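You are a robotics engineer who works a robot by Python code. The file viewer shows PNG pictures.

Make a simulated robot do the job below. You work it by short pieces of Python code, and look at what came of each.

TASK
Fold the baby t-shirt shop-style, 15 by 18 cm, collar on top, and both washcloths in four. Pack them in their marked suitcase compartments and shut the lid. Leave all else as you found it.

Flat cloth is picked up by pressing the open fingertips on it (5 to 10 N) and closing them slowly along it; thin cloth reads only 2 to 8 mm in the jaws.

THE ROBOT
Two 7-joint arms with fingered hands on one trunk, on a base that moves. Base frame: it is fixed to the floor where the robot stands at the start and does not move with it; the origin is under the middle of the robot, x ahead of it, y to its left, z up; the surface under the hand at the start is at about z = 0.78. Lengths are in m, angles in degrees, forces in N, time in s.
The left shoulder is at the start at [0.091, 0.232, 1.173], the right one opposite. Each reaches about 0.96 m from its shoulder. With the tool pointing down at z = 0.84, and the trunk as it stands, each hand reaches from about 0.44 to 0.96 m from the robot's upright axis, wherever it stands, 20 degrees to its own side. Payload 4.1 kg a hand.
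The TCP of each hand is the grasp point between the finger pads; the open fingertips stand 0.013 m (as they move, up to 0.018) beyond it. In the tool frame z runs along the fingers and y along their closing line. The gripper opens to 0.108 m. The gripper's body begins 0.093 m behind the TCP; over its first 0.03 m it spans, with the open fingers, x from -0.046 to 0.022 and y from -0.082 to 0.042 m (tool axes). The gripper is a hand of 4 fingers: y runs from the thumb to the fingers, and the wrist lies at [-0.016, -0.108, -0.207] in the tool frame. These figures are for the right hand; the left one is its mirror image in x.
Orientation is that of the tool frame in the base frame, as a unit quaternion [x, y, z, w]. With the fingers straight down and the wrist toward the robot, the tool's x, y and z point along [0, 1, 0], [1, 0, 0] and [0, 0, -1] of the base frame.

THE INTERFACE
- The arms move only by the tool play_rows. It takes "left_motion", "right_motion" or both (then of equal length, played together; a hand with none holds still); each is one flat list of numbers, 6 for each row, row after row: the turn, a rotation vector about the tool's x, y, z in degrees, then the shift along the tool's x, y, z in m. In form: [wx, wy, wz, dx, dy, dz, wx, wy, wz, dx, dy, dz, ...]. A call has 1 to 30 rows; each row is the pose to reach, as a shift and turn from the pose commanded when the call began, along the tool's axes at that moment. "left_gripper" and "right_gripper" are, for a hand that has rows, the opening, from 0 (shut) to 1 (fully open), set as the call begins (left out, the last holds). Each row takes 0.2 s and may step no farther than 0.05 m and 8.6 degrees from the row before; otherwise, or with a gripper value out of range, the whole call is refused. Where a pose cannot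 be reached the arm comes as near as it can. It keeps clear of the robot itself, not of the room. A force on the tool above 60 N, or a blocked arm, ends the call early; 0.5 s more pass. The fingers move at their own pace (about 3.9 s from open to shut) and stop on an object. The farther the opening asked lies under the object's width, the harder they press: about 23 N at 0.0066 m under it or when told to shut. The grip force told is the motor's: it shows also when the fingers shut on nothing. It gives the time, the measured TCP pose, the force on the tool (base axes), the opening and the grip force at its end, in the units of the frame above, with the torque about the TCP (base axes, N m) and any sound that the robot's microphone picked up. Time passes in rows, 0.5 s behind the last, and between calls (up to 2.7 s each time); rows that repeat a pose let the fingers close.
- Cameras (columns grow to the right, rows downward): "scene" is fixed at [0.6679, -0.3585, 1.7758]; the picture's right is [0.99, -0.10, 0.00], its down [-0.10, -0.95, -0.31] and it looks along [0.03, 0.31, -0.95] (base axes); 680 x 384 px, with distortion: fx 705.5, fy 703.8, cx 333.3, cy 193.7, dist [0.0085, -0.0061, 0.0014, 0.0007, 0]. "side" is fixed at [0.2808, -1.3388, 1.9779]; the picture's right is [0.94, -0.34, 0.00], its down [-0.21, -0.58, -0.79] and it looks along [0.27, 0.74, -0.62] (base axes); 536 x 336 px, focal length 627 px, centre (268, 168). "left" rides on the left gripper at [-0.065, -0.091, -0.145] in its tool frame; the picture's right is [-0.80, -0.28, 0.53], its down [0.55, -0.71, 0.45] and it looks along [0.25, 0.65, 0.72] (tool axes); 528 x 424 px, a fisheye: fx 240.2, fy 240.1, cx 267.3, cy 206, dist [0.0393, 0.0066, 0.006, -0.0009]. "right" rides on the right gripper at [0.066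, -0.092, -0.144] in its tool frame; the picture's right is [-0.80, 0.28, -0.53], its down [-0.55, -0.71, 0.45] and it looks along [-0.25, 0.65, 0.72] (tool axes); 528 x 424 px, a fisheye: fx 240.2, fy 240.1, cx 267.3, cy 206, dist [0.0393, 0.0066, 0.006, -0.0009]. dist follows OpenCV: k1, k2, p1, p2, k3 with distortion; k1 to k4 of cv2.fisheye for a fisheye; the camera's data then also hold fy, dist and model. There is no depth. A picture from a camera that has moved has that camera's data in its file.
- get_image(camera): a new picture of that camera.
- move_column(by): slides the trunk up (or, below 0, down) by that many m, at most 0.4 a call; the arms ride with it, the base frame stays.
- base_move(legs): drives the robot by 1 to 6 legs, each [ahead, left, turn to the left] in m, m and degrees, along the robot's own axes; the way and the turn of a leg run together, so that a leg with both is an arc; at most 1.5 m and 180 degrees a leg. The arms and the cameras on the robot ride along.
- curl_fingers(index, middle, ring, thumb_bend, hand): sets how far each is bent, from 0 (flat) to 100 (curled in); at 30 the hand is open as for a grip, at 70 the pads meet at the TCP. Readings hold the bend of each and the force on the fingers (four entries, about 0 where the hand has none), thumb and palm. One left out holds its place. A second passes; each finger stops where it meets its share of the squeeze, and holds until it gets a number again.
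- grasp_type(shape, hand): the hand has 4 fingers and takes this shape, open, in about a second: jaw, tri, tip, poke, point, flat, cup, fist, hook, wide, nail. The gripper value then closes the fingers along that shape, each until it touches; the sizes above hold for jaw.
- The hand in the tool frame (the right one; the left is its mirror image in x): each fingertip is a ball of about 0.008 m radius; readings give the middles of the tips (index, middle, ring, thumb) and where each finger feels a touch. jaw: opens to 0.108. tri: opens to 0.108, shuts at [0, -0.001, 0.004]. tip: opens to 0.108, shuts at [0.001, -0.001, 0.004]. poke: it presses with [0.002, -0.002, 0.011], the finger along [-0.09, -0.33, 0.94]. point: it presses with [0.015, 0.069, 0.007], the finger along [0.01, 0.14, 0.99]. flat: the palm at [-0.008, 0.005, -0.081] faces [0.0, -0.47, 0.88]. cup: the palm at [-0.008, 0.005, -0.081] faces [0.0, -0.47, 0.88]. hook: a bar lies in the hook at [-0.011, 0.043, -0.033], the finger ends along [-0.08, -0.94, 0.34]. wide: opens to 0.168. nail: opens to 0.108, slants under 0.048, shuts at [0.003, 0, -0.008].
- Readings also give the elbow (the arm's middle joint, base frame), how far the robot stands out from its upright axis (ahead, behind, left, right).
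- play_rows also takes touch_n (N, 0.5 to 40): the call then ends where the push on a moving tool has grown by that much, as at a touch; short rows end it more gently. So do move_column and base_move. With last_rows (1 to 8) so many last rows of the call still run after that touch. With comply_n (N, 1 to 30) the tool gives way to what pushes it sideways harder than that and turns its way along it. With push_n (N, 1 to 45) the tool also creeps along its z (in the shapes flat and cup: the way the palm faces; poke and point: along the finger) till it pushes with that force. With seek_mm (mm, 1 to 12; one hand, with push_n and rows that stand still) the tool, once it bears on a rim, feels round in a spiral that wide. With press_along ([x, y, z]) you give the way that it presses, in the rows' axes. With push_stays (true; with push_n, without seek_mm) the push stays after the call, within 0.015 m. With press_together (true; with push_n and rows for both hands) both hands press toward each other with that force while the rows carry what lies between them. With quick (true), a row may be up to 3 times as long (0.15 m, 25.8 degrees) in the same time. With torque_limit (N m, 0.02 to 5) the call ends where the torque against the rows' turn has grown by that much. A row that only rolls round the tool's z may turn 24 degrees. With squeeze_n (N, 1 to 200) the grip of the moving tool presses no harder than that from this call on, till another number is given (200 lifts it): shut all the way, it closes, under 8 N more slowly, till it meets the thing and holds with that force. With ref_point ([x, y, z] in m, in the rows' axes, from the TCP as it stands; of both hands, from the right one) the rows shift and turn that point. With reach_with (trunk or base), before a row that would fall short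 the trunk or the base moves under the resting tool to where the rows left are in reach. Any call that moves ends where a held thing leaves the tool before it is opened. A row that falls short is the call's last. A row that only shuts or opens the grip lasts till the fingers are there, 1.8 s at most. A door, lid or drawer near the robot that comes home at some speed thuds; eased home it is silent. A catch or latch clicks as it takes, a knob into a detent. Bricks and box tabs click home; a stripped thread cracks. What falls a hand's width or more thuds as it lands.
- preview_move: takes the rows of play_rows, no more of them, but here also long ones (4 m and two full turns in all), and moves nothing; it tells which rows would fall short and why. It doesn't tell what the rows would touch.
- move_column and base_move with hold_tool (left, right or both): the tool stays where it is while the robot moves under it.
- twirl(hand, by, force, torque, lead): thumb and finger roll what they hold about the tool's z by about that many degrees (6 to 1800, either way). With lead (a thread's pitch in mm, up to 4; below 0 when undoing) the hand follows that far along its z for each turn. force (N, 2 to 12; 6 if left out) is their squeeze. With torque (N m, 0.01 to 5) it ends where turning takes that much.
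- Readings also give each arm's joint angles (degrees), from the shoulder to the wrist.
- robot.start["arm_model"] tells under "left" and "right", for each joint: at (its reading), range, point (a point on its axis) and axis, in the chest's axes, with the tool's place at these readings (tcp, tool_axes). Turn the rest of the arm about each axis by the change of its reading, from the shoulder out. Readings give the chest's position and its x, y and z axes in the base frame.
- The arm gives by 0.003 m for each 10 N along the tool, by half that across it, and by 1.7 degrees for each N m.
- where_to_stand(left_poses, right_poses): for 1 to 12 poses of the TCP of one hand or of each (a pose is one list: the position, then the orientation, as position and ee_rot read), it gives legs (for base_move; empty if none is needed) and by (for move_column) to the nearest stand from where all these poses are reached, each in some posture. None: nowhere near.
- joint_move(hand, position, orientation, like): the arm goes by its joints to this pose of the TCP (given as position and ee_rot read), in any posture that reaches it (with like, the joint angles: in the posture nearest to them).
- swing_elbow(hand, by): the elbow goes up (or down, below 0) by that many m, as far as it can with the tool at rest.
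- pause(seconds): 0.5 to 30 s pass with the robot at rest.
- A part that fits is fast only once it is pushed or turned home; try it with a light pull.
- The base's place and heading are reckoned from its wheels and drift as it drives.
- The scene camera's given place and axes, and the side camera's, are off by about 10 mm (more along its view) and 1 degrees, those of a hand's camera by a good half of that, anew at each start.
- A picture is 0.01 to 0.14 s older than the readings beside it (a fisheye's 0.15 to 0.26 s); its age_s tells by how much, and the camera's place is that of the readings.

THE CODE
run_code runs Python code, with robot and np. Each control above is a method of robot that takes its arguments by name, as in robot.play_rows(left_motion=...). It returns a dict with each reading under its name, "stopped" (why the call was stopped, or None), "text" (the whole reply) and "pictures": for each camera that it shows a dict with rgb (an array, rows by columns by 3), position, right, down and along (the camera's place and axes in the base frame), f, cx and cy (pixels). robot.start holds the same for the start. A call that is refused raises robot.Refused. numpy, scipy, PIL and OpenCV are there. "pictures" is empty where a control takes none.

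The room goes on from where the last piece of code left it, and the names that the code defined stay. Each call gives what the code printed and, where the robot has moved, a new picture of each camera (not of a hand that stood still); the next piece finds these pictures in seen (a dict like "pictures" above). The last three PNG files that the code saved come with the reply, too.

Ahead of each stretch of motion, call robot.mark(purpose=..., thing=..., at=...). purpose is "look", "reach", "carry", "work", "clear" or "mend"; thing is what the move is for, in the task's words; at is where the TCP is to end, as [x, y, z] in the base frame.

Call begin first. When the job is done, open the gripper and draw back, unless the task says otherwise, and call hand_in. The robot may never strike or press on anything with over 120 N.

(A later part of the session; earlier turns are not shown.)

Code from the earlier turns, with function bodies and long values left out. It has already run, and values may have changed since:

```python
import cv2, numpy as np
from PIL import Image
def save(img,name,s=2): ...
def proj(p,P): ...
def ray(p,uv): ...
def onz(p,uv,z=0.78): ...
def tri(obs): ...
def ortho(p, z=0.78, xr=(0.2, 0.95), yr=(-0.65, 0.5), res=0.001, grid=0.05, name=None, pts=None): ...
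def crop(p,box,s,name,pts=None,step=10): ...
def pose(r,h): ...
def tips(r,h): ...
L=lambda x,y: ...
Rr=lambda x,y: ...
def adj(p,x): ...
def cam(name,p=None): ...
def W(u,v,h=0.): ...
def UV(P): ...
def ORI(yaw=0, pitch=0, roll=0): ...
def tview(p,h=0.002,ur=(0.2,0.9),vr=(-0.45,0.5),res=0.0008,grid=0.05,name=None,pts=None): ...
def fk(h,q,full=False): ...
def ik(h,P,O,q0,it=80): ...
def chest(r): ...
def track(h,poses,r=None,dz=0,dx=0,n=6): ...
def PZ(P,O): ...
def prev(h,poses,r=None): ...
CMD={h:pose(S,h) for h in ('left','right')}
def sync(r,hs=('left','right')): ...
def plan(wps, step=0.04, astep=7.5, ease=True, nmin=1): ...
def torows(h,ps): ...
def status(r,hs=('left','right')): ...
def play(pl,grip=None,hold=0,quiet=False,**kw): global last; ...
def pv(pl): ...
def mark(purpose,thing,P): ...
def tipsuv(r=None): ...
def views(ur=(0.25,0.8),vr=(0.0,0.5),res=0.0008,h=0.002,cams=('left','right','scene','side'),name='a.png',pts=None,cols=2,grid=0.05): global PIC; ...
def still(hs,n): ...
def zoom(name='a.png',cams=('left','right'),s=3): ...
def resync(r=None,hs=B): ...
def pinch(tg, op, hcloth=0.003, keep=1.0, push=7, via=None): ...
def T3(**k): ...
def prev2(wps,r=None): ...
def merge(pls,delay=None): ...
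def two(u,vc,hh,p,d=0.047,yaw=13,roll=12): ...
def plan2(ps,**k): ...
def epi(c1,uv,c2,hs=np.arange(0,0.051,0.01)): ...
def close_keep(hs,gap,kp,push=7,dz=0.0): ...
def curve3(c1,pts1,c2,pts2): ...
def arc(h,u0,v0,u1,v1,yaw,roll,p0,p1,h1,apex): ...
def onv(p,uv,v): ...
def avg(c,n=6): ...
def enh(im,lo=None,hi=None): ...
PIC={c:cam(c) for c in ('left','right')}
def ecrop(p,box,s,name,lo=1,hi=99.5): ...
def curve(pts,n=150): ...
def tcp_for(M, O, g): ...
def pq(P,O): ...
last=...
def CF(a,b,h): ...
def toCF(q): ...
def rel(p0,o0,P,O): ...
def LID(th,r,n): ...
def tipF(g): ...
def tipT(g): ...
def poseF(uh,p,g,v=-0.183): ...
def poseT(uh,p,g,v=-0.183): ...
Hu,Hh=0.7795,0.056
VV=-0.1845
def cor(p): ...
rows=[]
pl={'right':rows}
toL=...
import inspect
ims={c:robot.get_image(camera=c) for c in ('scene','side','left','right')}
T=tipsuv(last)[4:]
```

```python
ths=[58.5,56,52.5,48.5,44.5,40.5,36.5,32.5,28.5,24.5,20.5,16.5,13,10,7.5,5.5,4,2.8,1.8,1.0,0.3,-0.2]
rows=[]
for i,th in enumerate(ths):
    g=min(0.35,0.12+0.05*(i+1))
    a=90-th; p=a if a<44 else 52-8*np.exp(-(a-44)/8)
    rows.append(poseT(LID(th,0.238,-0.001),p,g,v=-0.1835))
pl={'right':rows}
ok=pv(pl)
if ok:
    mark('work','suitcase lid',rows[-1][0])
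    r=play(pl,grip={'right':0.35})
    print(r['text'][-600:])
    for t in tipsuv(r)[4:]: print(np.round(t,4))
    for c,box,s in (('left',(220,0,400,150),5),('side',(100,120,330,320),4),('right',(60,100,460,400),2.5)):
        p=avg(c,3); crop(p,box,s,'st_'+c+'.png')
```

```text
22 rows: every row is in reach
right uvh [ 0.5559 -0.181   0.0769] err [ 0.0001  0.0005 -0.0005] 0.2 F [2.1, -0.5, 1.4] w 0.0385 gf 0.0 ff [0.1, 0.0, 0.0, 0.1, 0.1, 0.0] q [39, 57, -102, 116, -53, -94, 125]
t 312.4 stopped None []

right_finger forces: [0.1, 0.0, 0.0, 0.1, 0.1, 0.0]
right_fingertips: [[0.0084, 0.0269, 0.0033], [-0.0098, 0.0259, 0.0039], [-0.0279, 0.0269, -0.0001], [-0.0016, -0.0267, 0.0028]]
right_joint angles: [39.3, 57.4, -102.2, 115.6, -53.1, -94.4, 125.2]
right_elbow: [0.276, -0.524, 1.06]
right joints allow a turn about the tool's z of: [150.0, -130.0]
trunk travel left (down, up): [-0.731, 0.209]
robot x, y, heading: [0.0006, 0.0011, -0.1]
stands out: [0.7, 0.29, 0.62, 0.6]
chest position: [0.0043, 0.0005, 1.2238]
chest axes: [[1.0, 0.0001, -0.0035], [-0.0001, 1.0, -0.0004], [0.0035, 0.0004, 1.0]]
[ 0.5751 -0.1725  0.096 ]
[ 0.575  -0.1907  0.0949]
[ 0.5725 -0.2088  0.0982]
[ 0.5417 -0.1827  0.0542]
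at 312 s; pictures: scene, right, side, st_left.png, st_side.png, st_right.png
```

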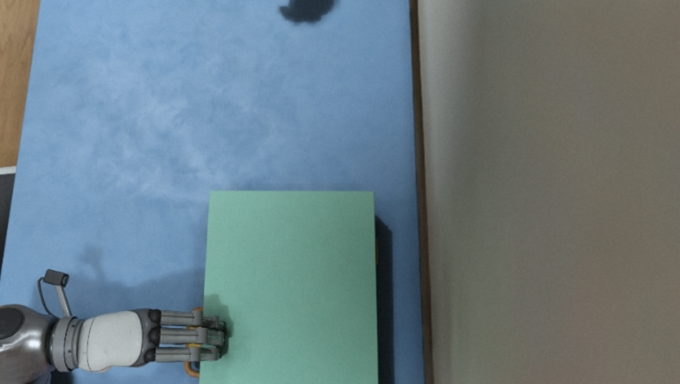

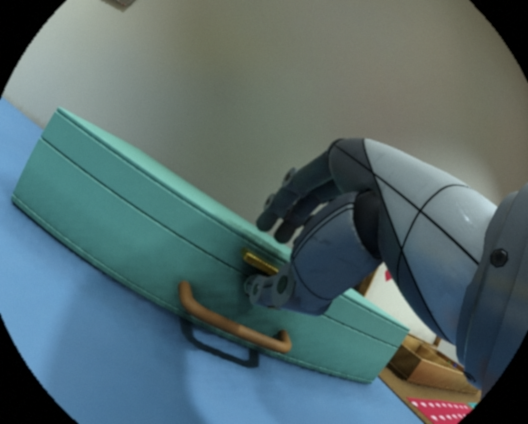

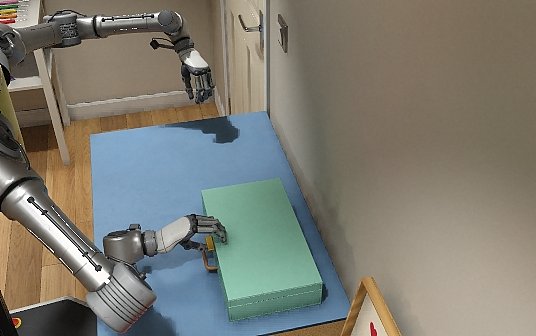

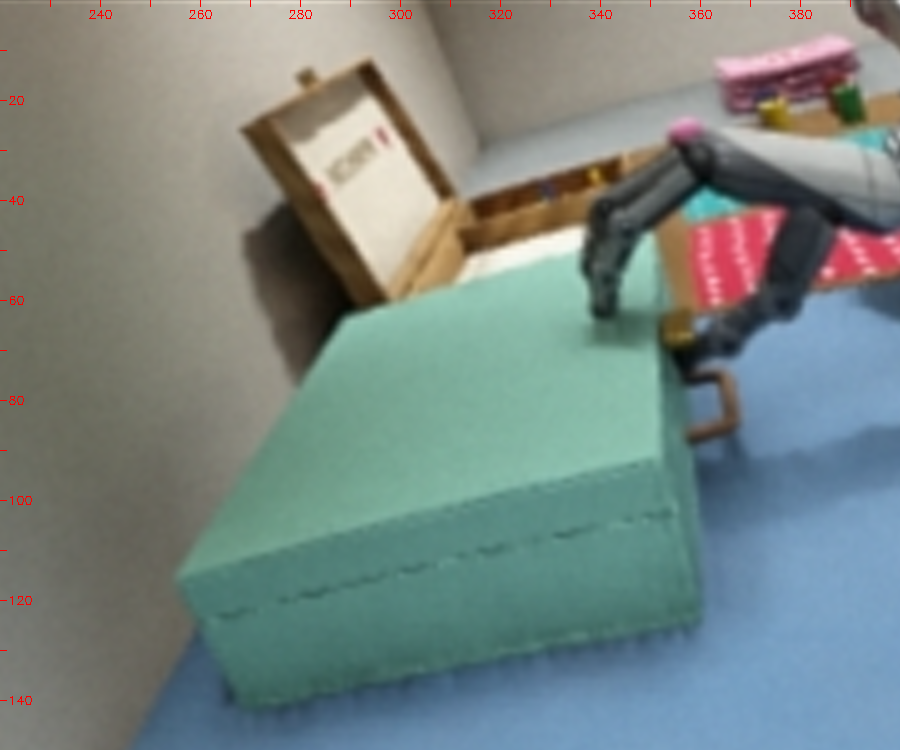

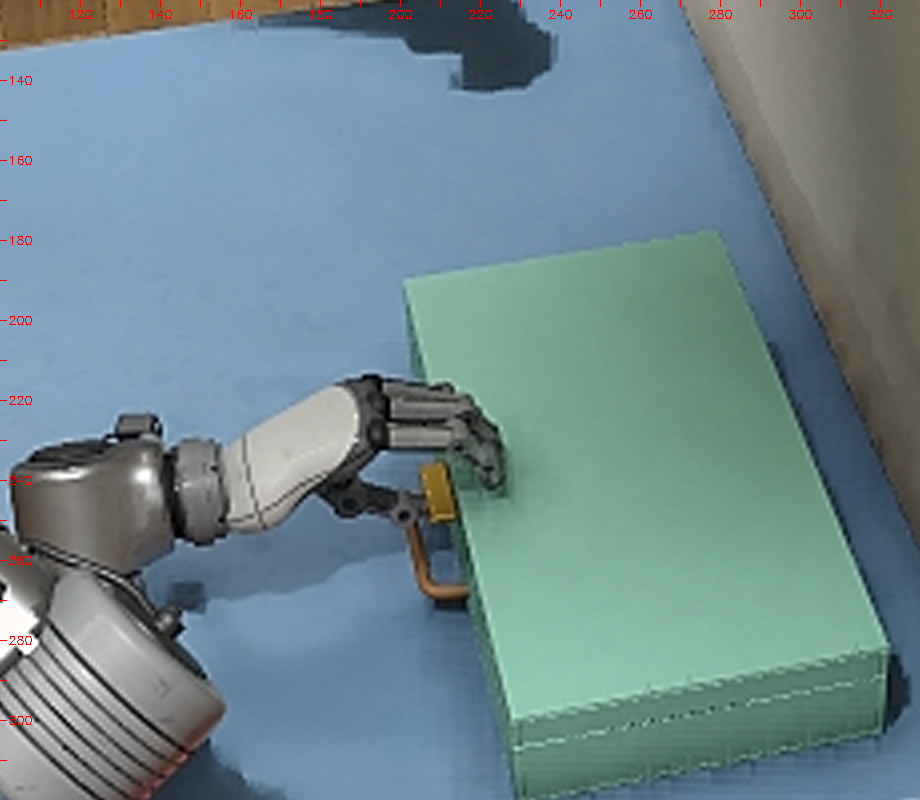

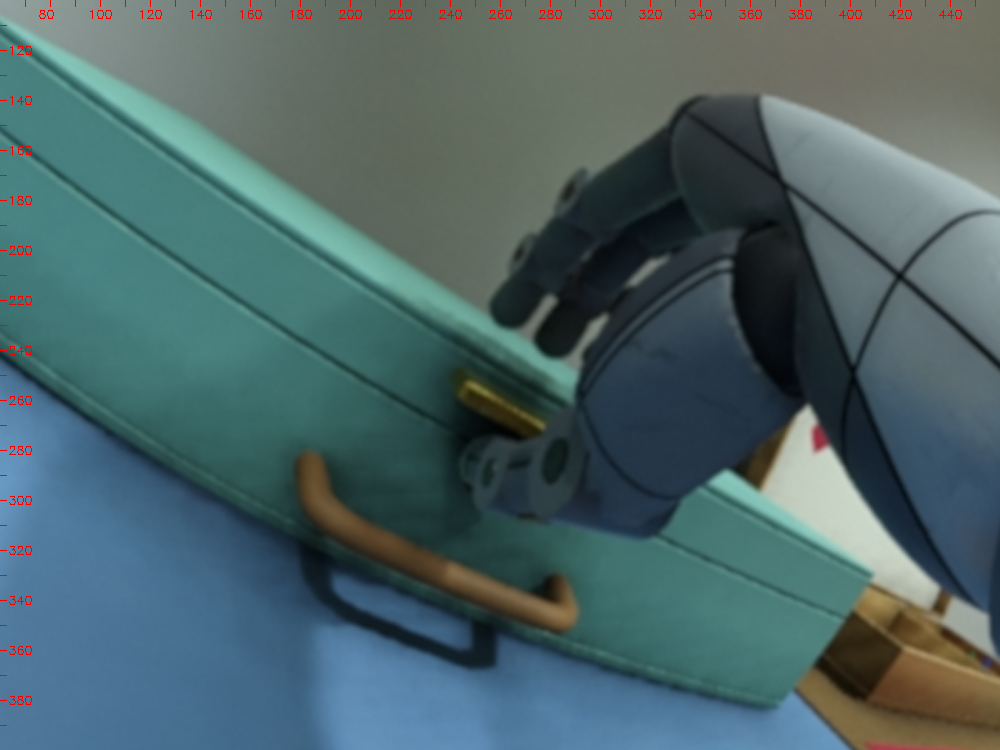

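```python
print([k for k in r.keys() if 'sound' in k.lower()], [l for l in r['text'].split('\n') if 'sound' in l.lower() or 'click' in l.lower()])
p=avg('right',8); PIC['shutR']=p
crop(p,(0,90,200,280),5,'seam1.png')
crop(p,(170,210,320,340),6,'seam2.png')
for q in ([0.553,-0.12,0.056],[0.553,-0.12,0.057],[0.553,-0.12,0.0816],[0.553,0.012,0.056],[0.553,0.012,0.0816],[0.553,0.012,0.0]):
    print(q, proj(p,W(*q)))
```

```text
[] []
[0.553, -0.12, 0.056] [180.09992633 237.44869173]
[0.553, -0.12, 0.057] [180.84848702 236.23158744]
[0.553, -0.12, 0.0816] [200.03740588 205.76343913]
[0.553, 0.012, 0.056] [ 38.55273872 136.11510361]
[0.553, 0.012, 0.0816] [ 56.61027882 105.81834656]
[0.553, 0.012, 0.0] [  7.95008438 201.25252048]
at 312 s; pictures: seam1.png, seam2.png
```

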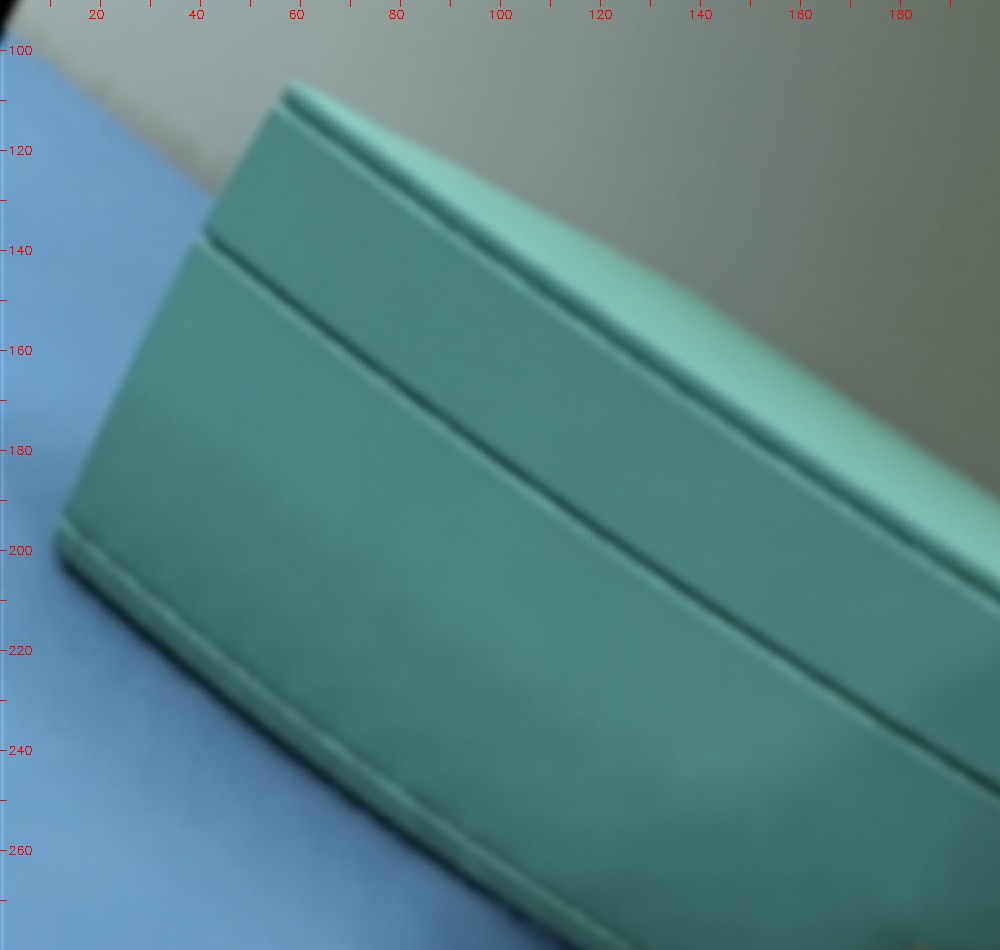

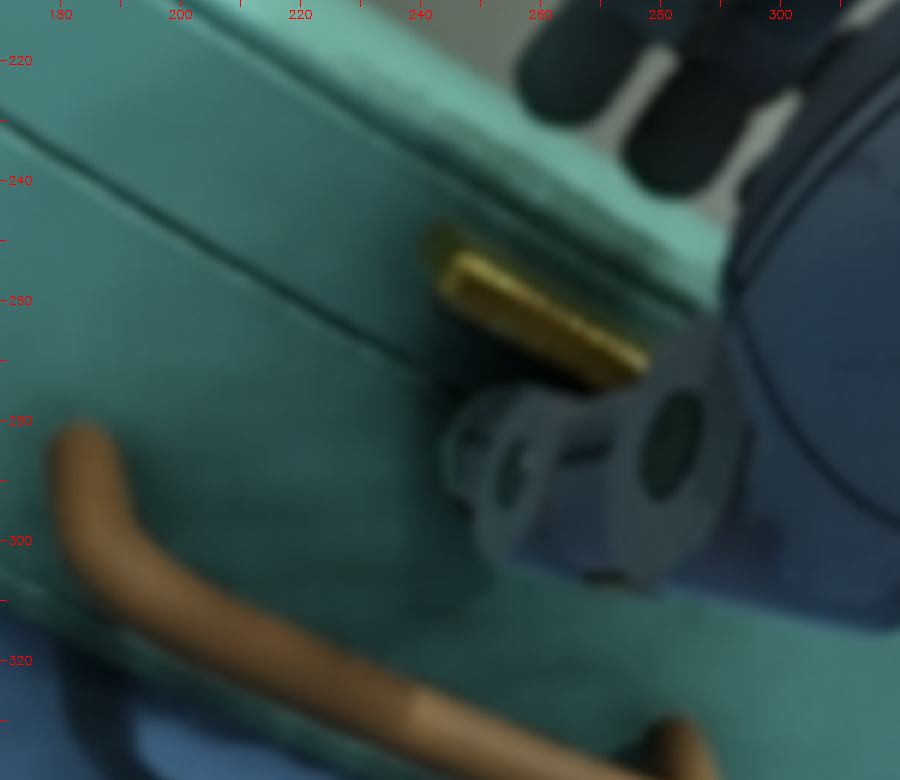

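```python
P0,O0=CMD['right']; u0,v0,h0=UV(P0)
offs=[(-0.008,0.001,52),(-0.021,0.004,52),(-0.035,0.014,51),(-0.047,0.031,49),(-0.056,0.052,46),(-0.062,0.074,43),(-0.067,0.095,40),(-0.070,0.114,37),(-0.072,0.130,34.5),(-0.074,0.142,32.5),(-0.075,0.150,31),(-0.075,0.154,30)]
rowsR=[(W(u0+a,v0-0.2*b,h0+b),ORI(0,p,0)) for a,b,p in offs]
PL,OL=CMD['left']; ul,vl,hl=UV(PL)
n=len(offs); s=(1-np.cos(np.pi*np.arange(1,n+1)/n))/2
rowsL=[(W(ul-0.06*k,vl,hl+0.06*k),OL) for k in s]
pl={'left':rowsL,'right':rowsR}
if pv(pl):
    mark('clear','suitcase lid',rowsR[-1][0])
    r=play(pl,grip={'left':0.9,'right':1.0})
    print([l for l in r['text'].split('\n') if 'sound' in l.lower()])
    for c,box,s_ in (('scene',(150,150,450,384),3),('side',(100,120,400,336),3)):
        p=avg(c,4); PIC['end_'+c]=p; crop(p,box,s_,'end_'+c+'.png',pts=[proj(p,W(u,v,0.0816)) for u in (0.553,0.7795) for v in (0.012,-0.378)])
```

```text
12 rows: right hand would fall short: row 8, 9, 10, 11, 12 (row 8: joint 4 at its end (1 is at the shoulder); short by 0.018 m and 3.0 degrees; the last pose is in reach with the trunk moved by 0.1 m; with reach_with the robot looks for a place from which the rows are in reach)
at 312 s; pictures: scene, side
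```

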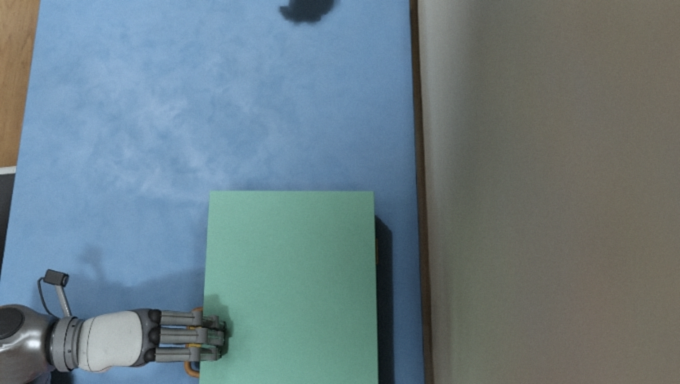

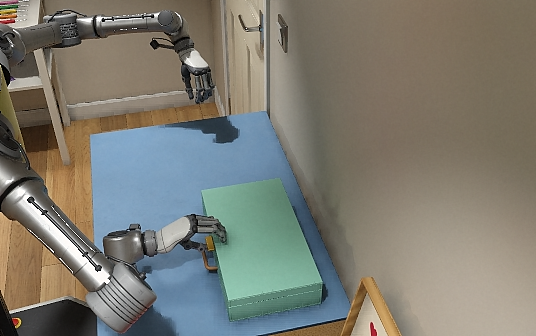

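```python
offs=[(-0.008,0.001,52),(-0.021,0.004,52),(-0.033,0.014,50),(-0.041,0.031,46),(-0.045,0.052,41),(-0.047,0.075,35),(-0.048,0.098,29),(-0.048,0.119,23),(-0.048,0.137,18),(-0.048,0.151,14),(-0.048,0.160,11.5),(-0.048,0.165,10)]
rowsR=[(W(u0+a,v0-0.2*b,h0+b),ORI(0,p,0)) for a,b,p in offs]
pl={'left':rowsL,'right':rowsR}
if pv(pl):
    mark('clear','suitcase lid',rowsR[-1][0])
    r=play(pl,grip={'left':0.9,'right':1.0})
    print([l for l in r['text'].split('\n') if 'sound' in l.lower()])
    for c,box,s_ in (('scene',(150,150,450,384),3),('side',(100,120,400,336),3)):
        p=avg(c,4); PIC['end_'+c]=p; crop(p,box,s_,'end_'+c+'.png',pts=[proj(p,W(u,v,0.0816)) for u in (0.553,0.7795) for v in (0.012,-0.378)])
```

```text
12 rows: right hand would fall short: row 7, 8, 9, 10, 11, 12 (row 7: joint 4 at its end (1 is at the shoulder); short by 0.01 m and 3.0 degrees; another posture of the arm reaches the last pose; with reach_with the robot looks for a place from which the rows are in reach)
at 312 s; pictures: scene, side
```

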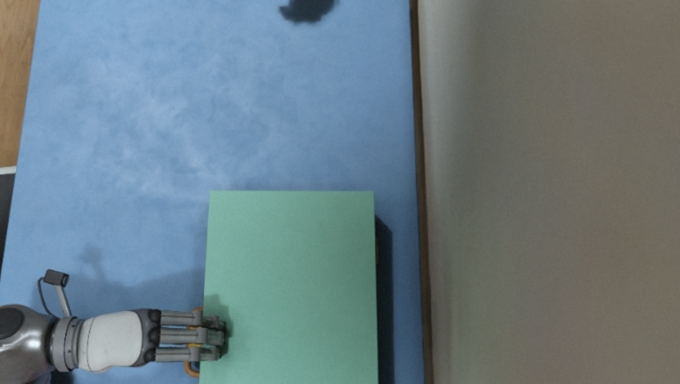

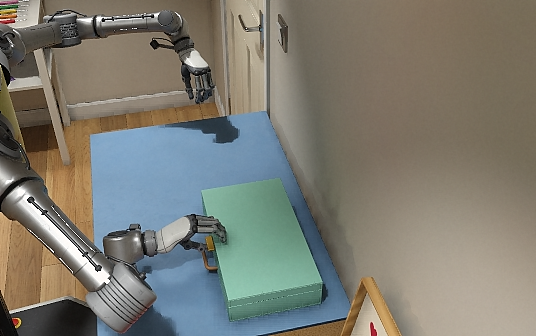

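```python
import io, contextlib
def mk(du,dv,dh,pe,ye):
    base=[(-0.008,0.001),(-0.021,0.004),(-0.033,0.014)]
    out=[(W(u0+a,v0,h0+b),ORI(0,52,0)) for a,b in base]
    ks=[0.12,0.26,0.41,0.56,0.70,0.82,0.91,0.97,1.0]
    for k in ks:
        out.append((W(u0-0.033+(du+0.033)*(1-(1-k)**2),v0+dv*k,h0+0.014+(dh-0.014)*k),ORI(ye*k,52+(pe-52)*k,0)))
    return out
res={}
for cfg in [(-0.045,0,0.14,52,0),(-0.05,0,0.14,50,30),(-0.05,0,0.14,50,-30),(-0.06,-0.05,0.14,45,40),(-0.06,0.06,0.14,45,-30),(-0.04,0,0.14,52,45),(-0.04,0.1,0.14,50,0)]:
    rr=mk(*cfg); f=io.StringIO()
    with contextlib.redirect_stdout(f): ok=pv({'right':rr})
    res[cfg]=ok; print(cfg,ok,f.getvalue()[:170].strip(), 'wrist',UV(rr[-1][0]+rr[-1][1].apply([-0.016,-0.108,-0.207])).round(3))
```

```text
(-0.045, 0, 0.14, 52, 0) True 12 rows: every row is in reach wrist [ 0.281 -0.197  0.26 ]
(-0.05, 0, 0.14, 50, 30) True 12 rows: every row is in reach wrist [ 0.316 -0.309  0.268]
(-0.05, 0, 0.14, 50, -30) True 12 rows: every row is in reach wrist [ 0.3   -0.081  0.268]
(-0.06, -0.05, 0.14, 45, 40) True 12 rows: every row is in reach wrist [ 0.336 -0.387  0.287]
(-0.06, 0.06, 0.14, 45, -30) True 12 rows: every row is in reach wrist [ 0.295 -0.024  0.287]
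(-0.04, 0, 0.14, 52, 45) True 12 rows: every row is in reach wrist [ 0.365 -0.355  0.26 ]
(-0.04, 0.1, 0.14, 50, 0) True 12 rows: every row is in reach wrist [ 0.288 -0.097  0.268]
at 312 s; pictures: scene, side
```

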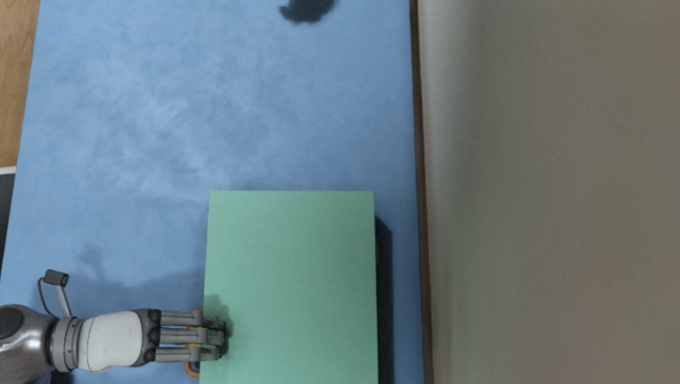

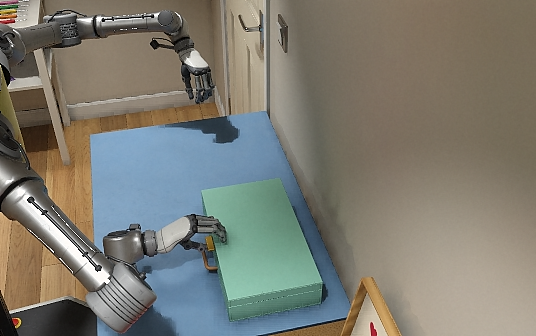

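```python
rowsR=mk(-0.045,0,0.14,52,0)
pl={'left':rowsL,'right':rowsR}
if pv(pl):
    mark('clear','suitcase lid',rowsR[-1][0])
    r=play(pl,grip={'left':0.9,'right':1.0})
    print([l for l in r['text'].split('\n') if 'sound' in l.lower()])
    for c,box,s_ in (('scene',(150,150,450,384),3),('side',(100,120,400,336),3)):
        p=avg(c,4); PIC['end_'+c]=p; crop(p,box,s_,'end_'+c+'.png',pts=[proj(p,W(u,v,0.0816)) for u in (0.553,0.7795) for v in (0.012,-0.378)])
    s0=robot.start['pictures']
    Image.fromarray(np.vstack([s0['side']['rgb'],PIC['end_side']['rgb']])).resize((1072,1344),Image.BICUBIC).save('cmp.png')
```

```text
12 rows: every row is in reach
left uvh [0.5357 0.4004 0.1958] err [0.0007 0.0003 0.0008] 0.3 F [1.1, 1.5, -0.1] w 0.0979 gf 0.1 ff [0.0, 0.0, 0.0, 0.0, 0.1, 0.0] q [33, 73, -26, 103, 115, -65, -37]
right uvh [ 0.5104 -0.181   0.2174] err [-0.0004  0.0006 -0.    ] 0.2 F [1.8, 0.1, -1.5] w 0.1033 gf 0.0 ff [0.0, 0.1, 0.1, 0.1, 0.1, 0.0] q [41, 66, -97, 141, -51, -101, 108]
t 315.3 stopped None []
[]
at 315 s; pictures: scene, right, left, side, end_scene.png, end_side.png, cmp.png
```

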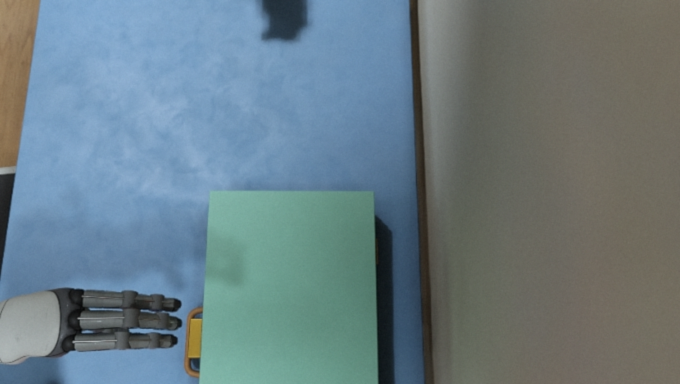

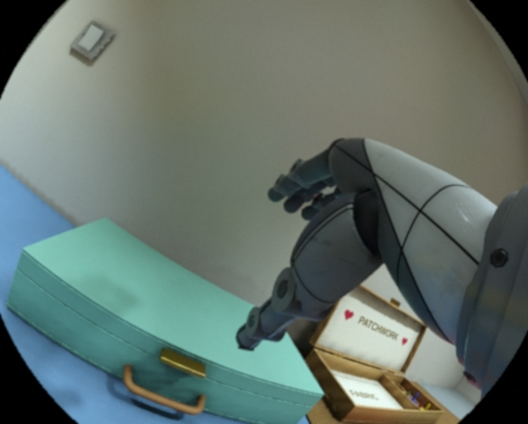

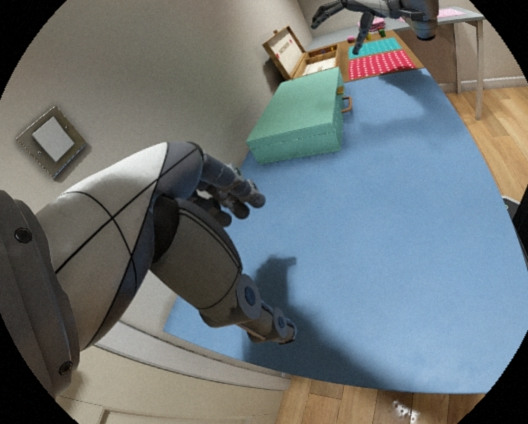

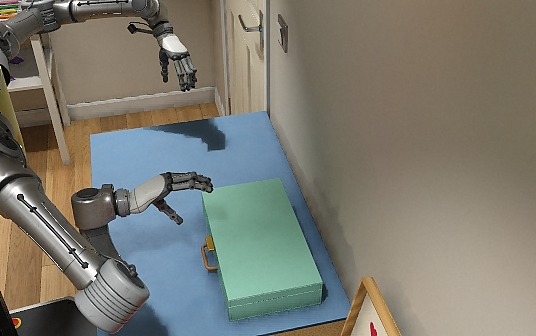

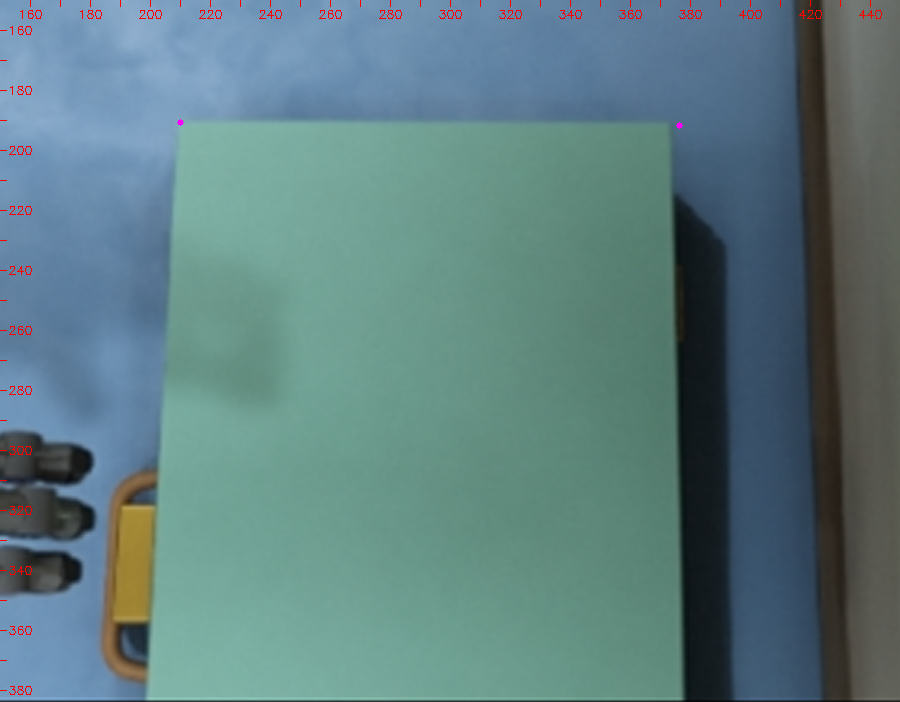

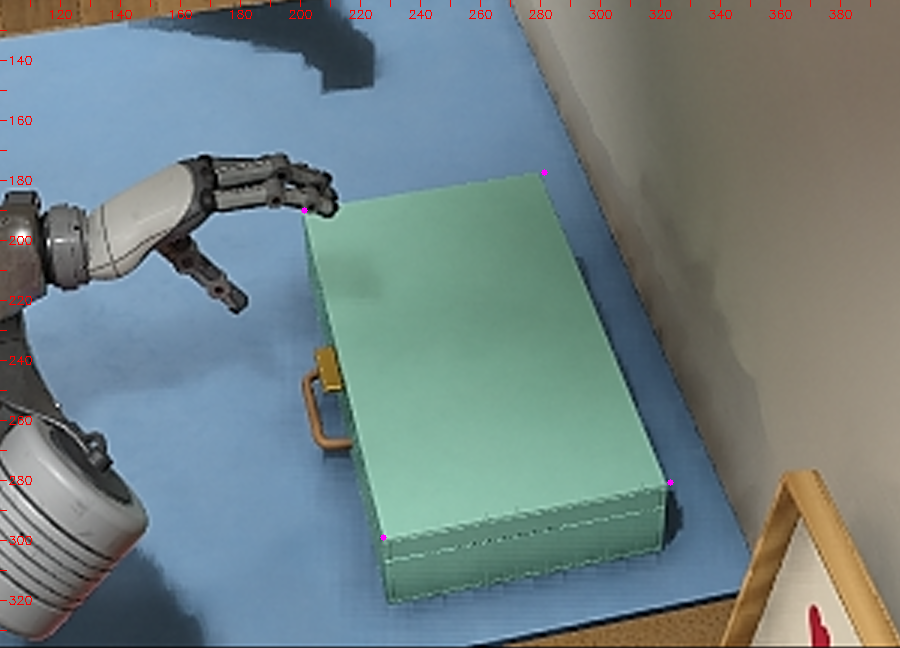

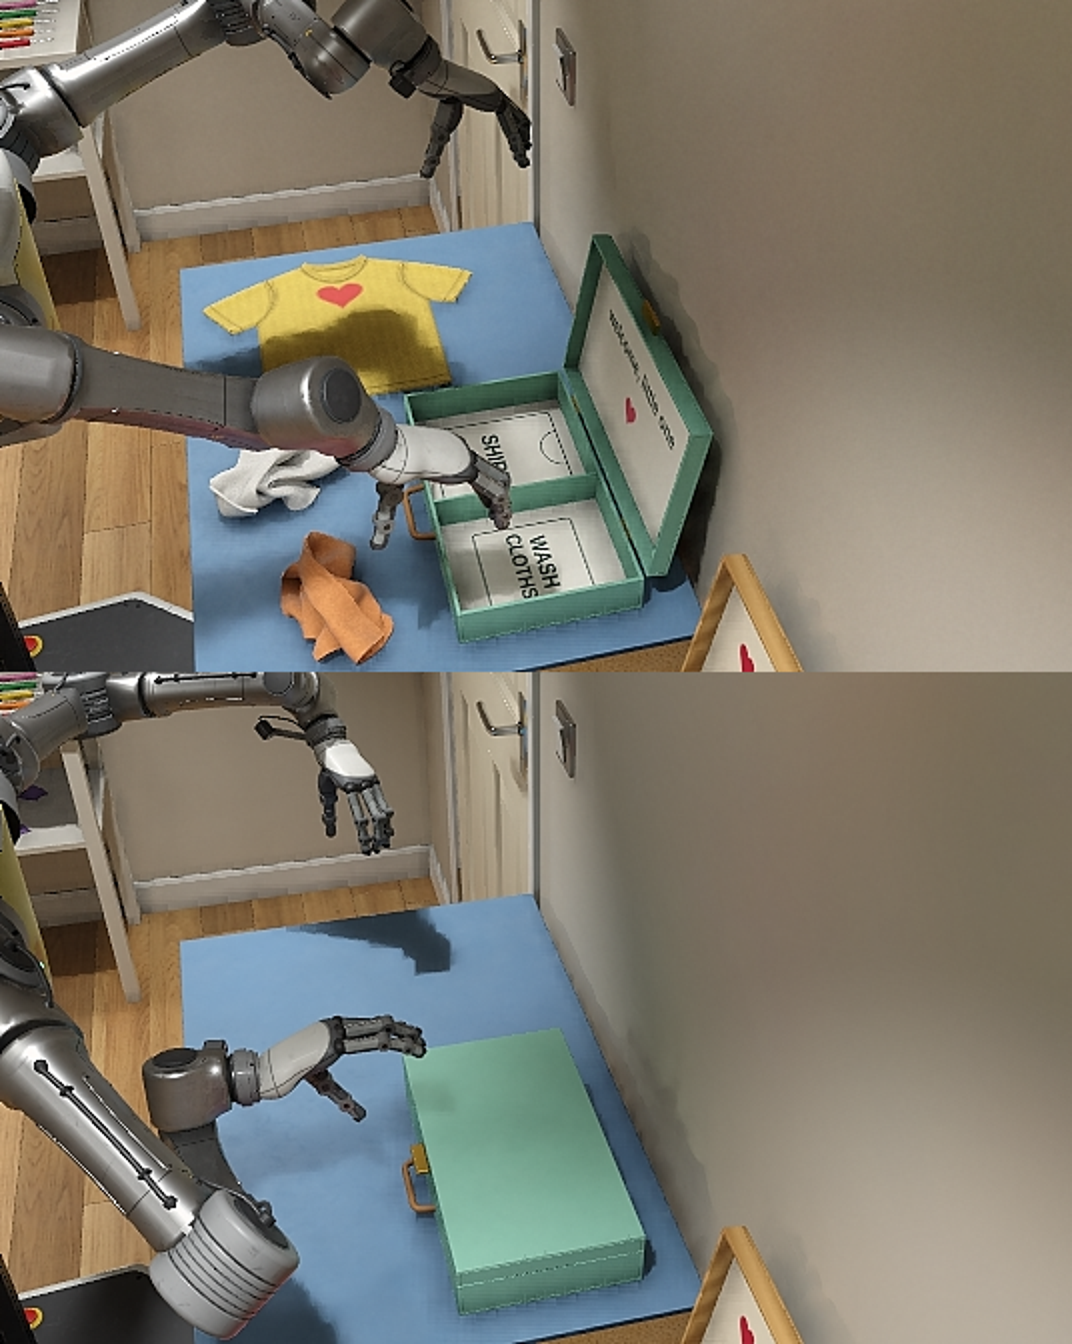

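Request:
hand_in()

```text
Handed in.
```

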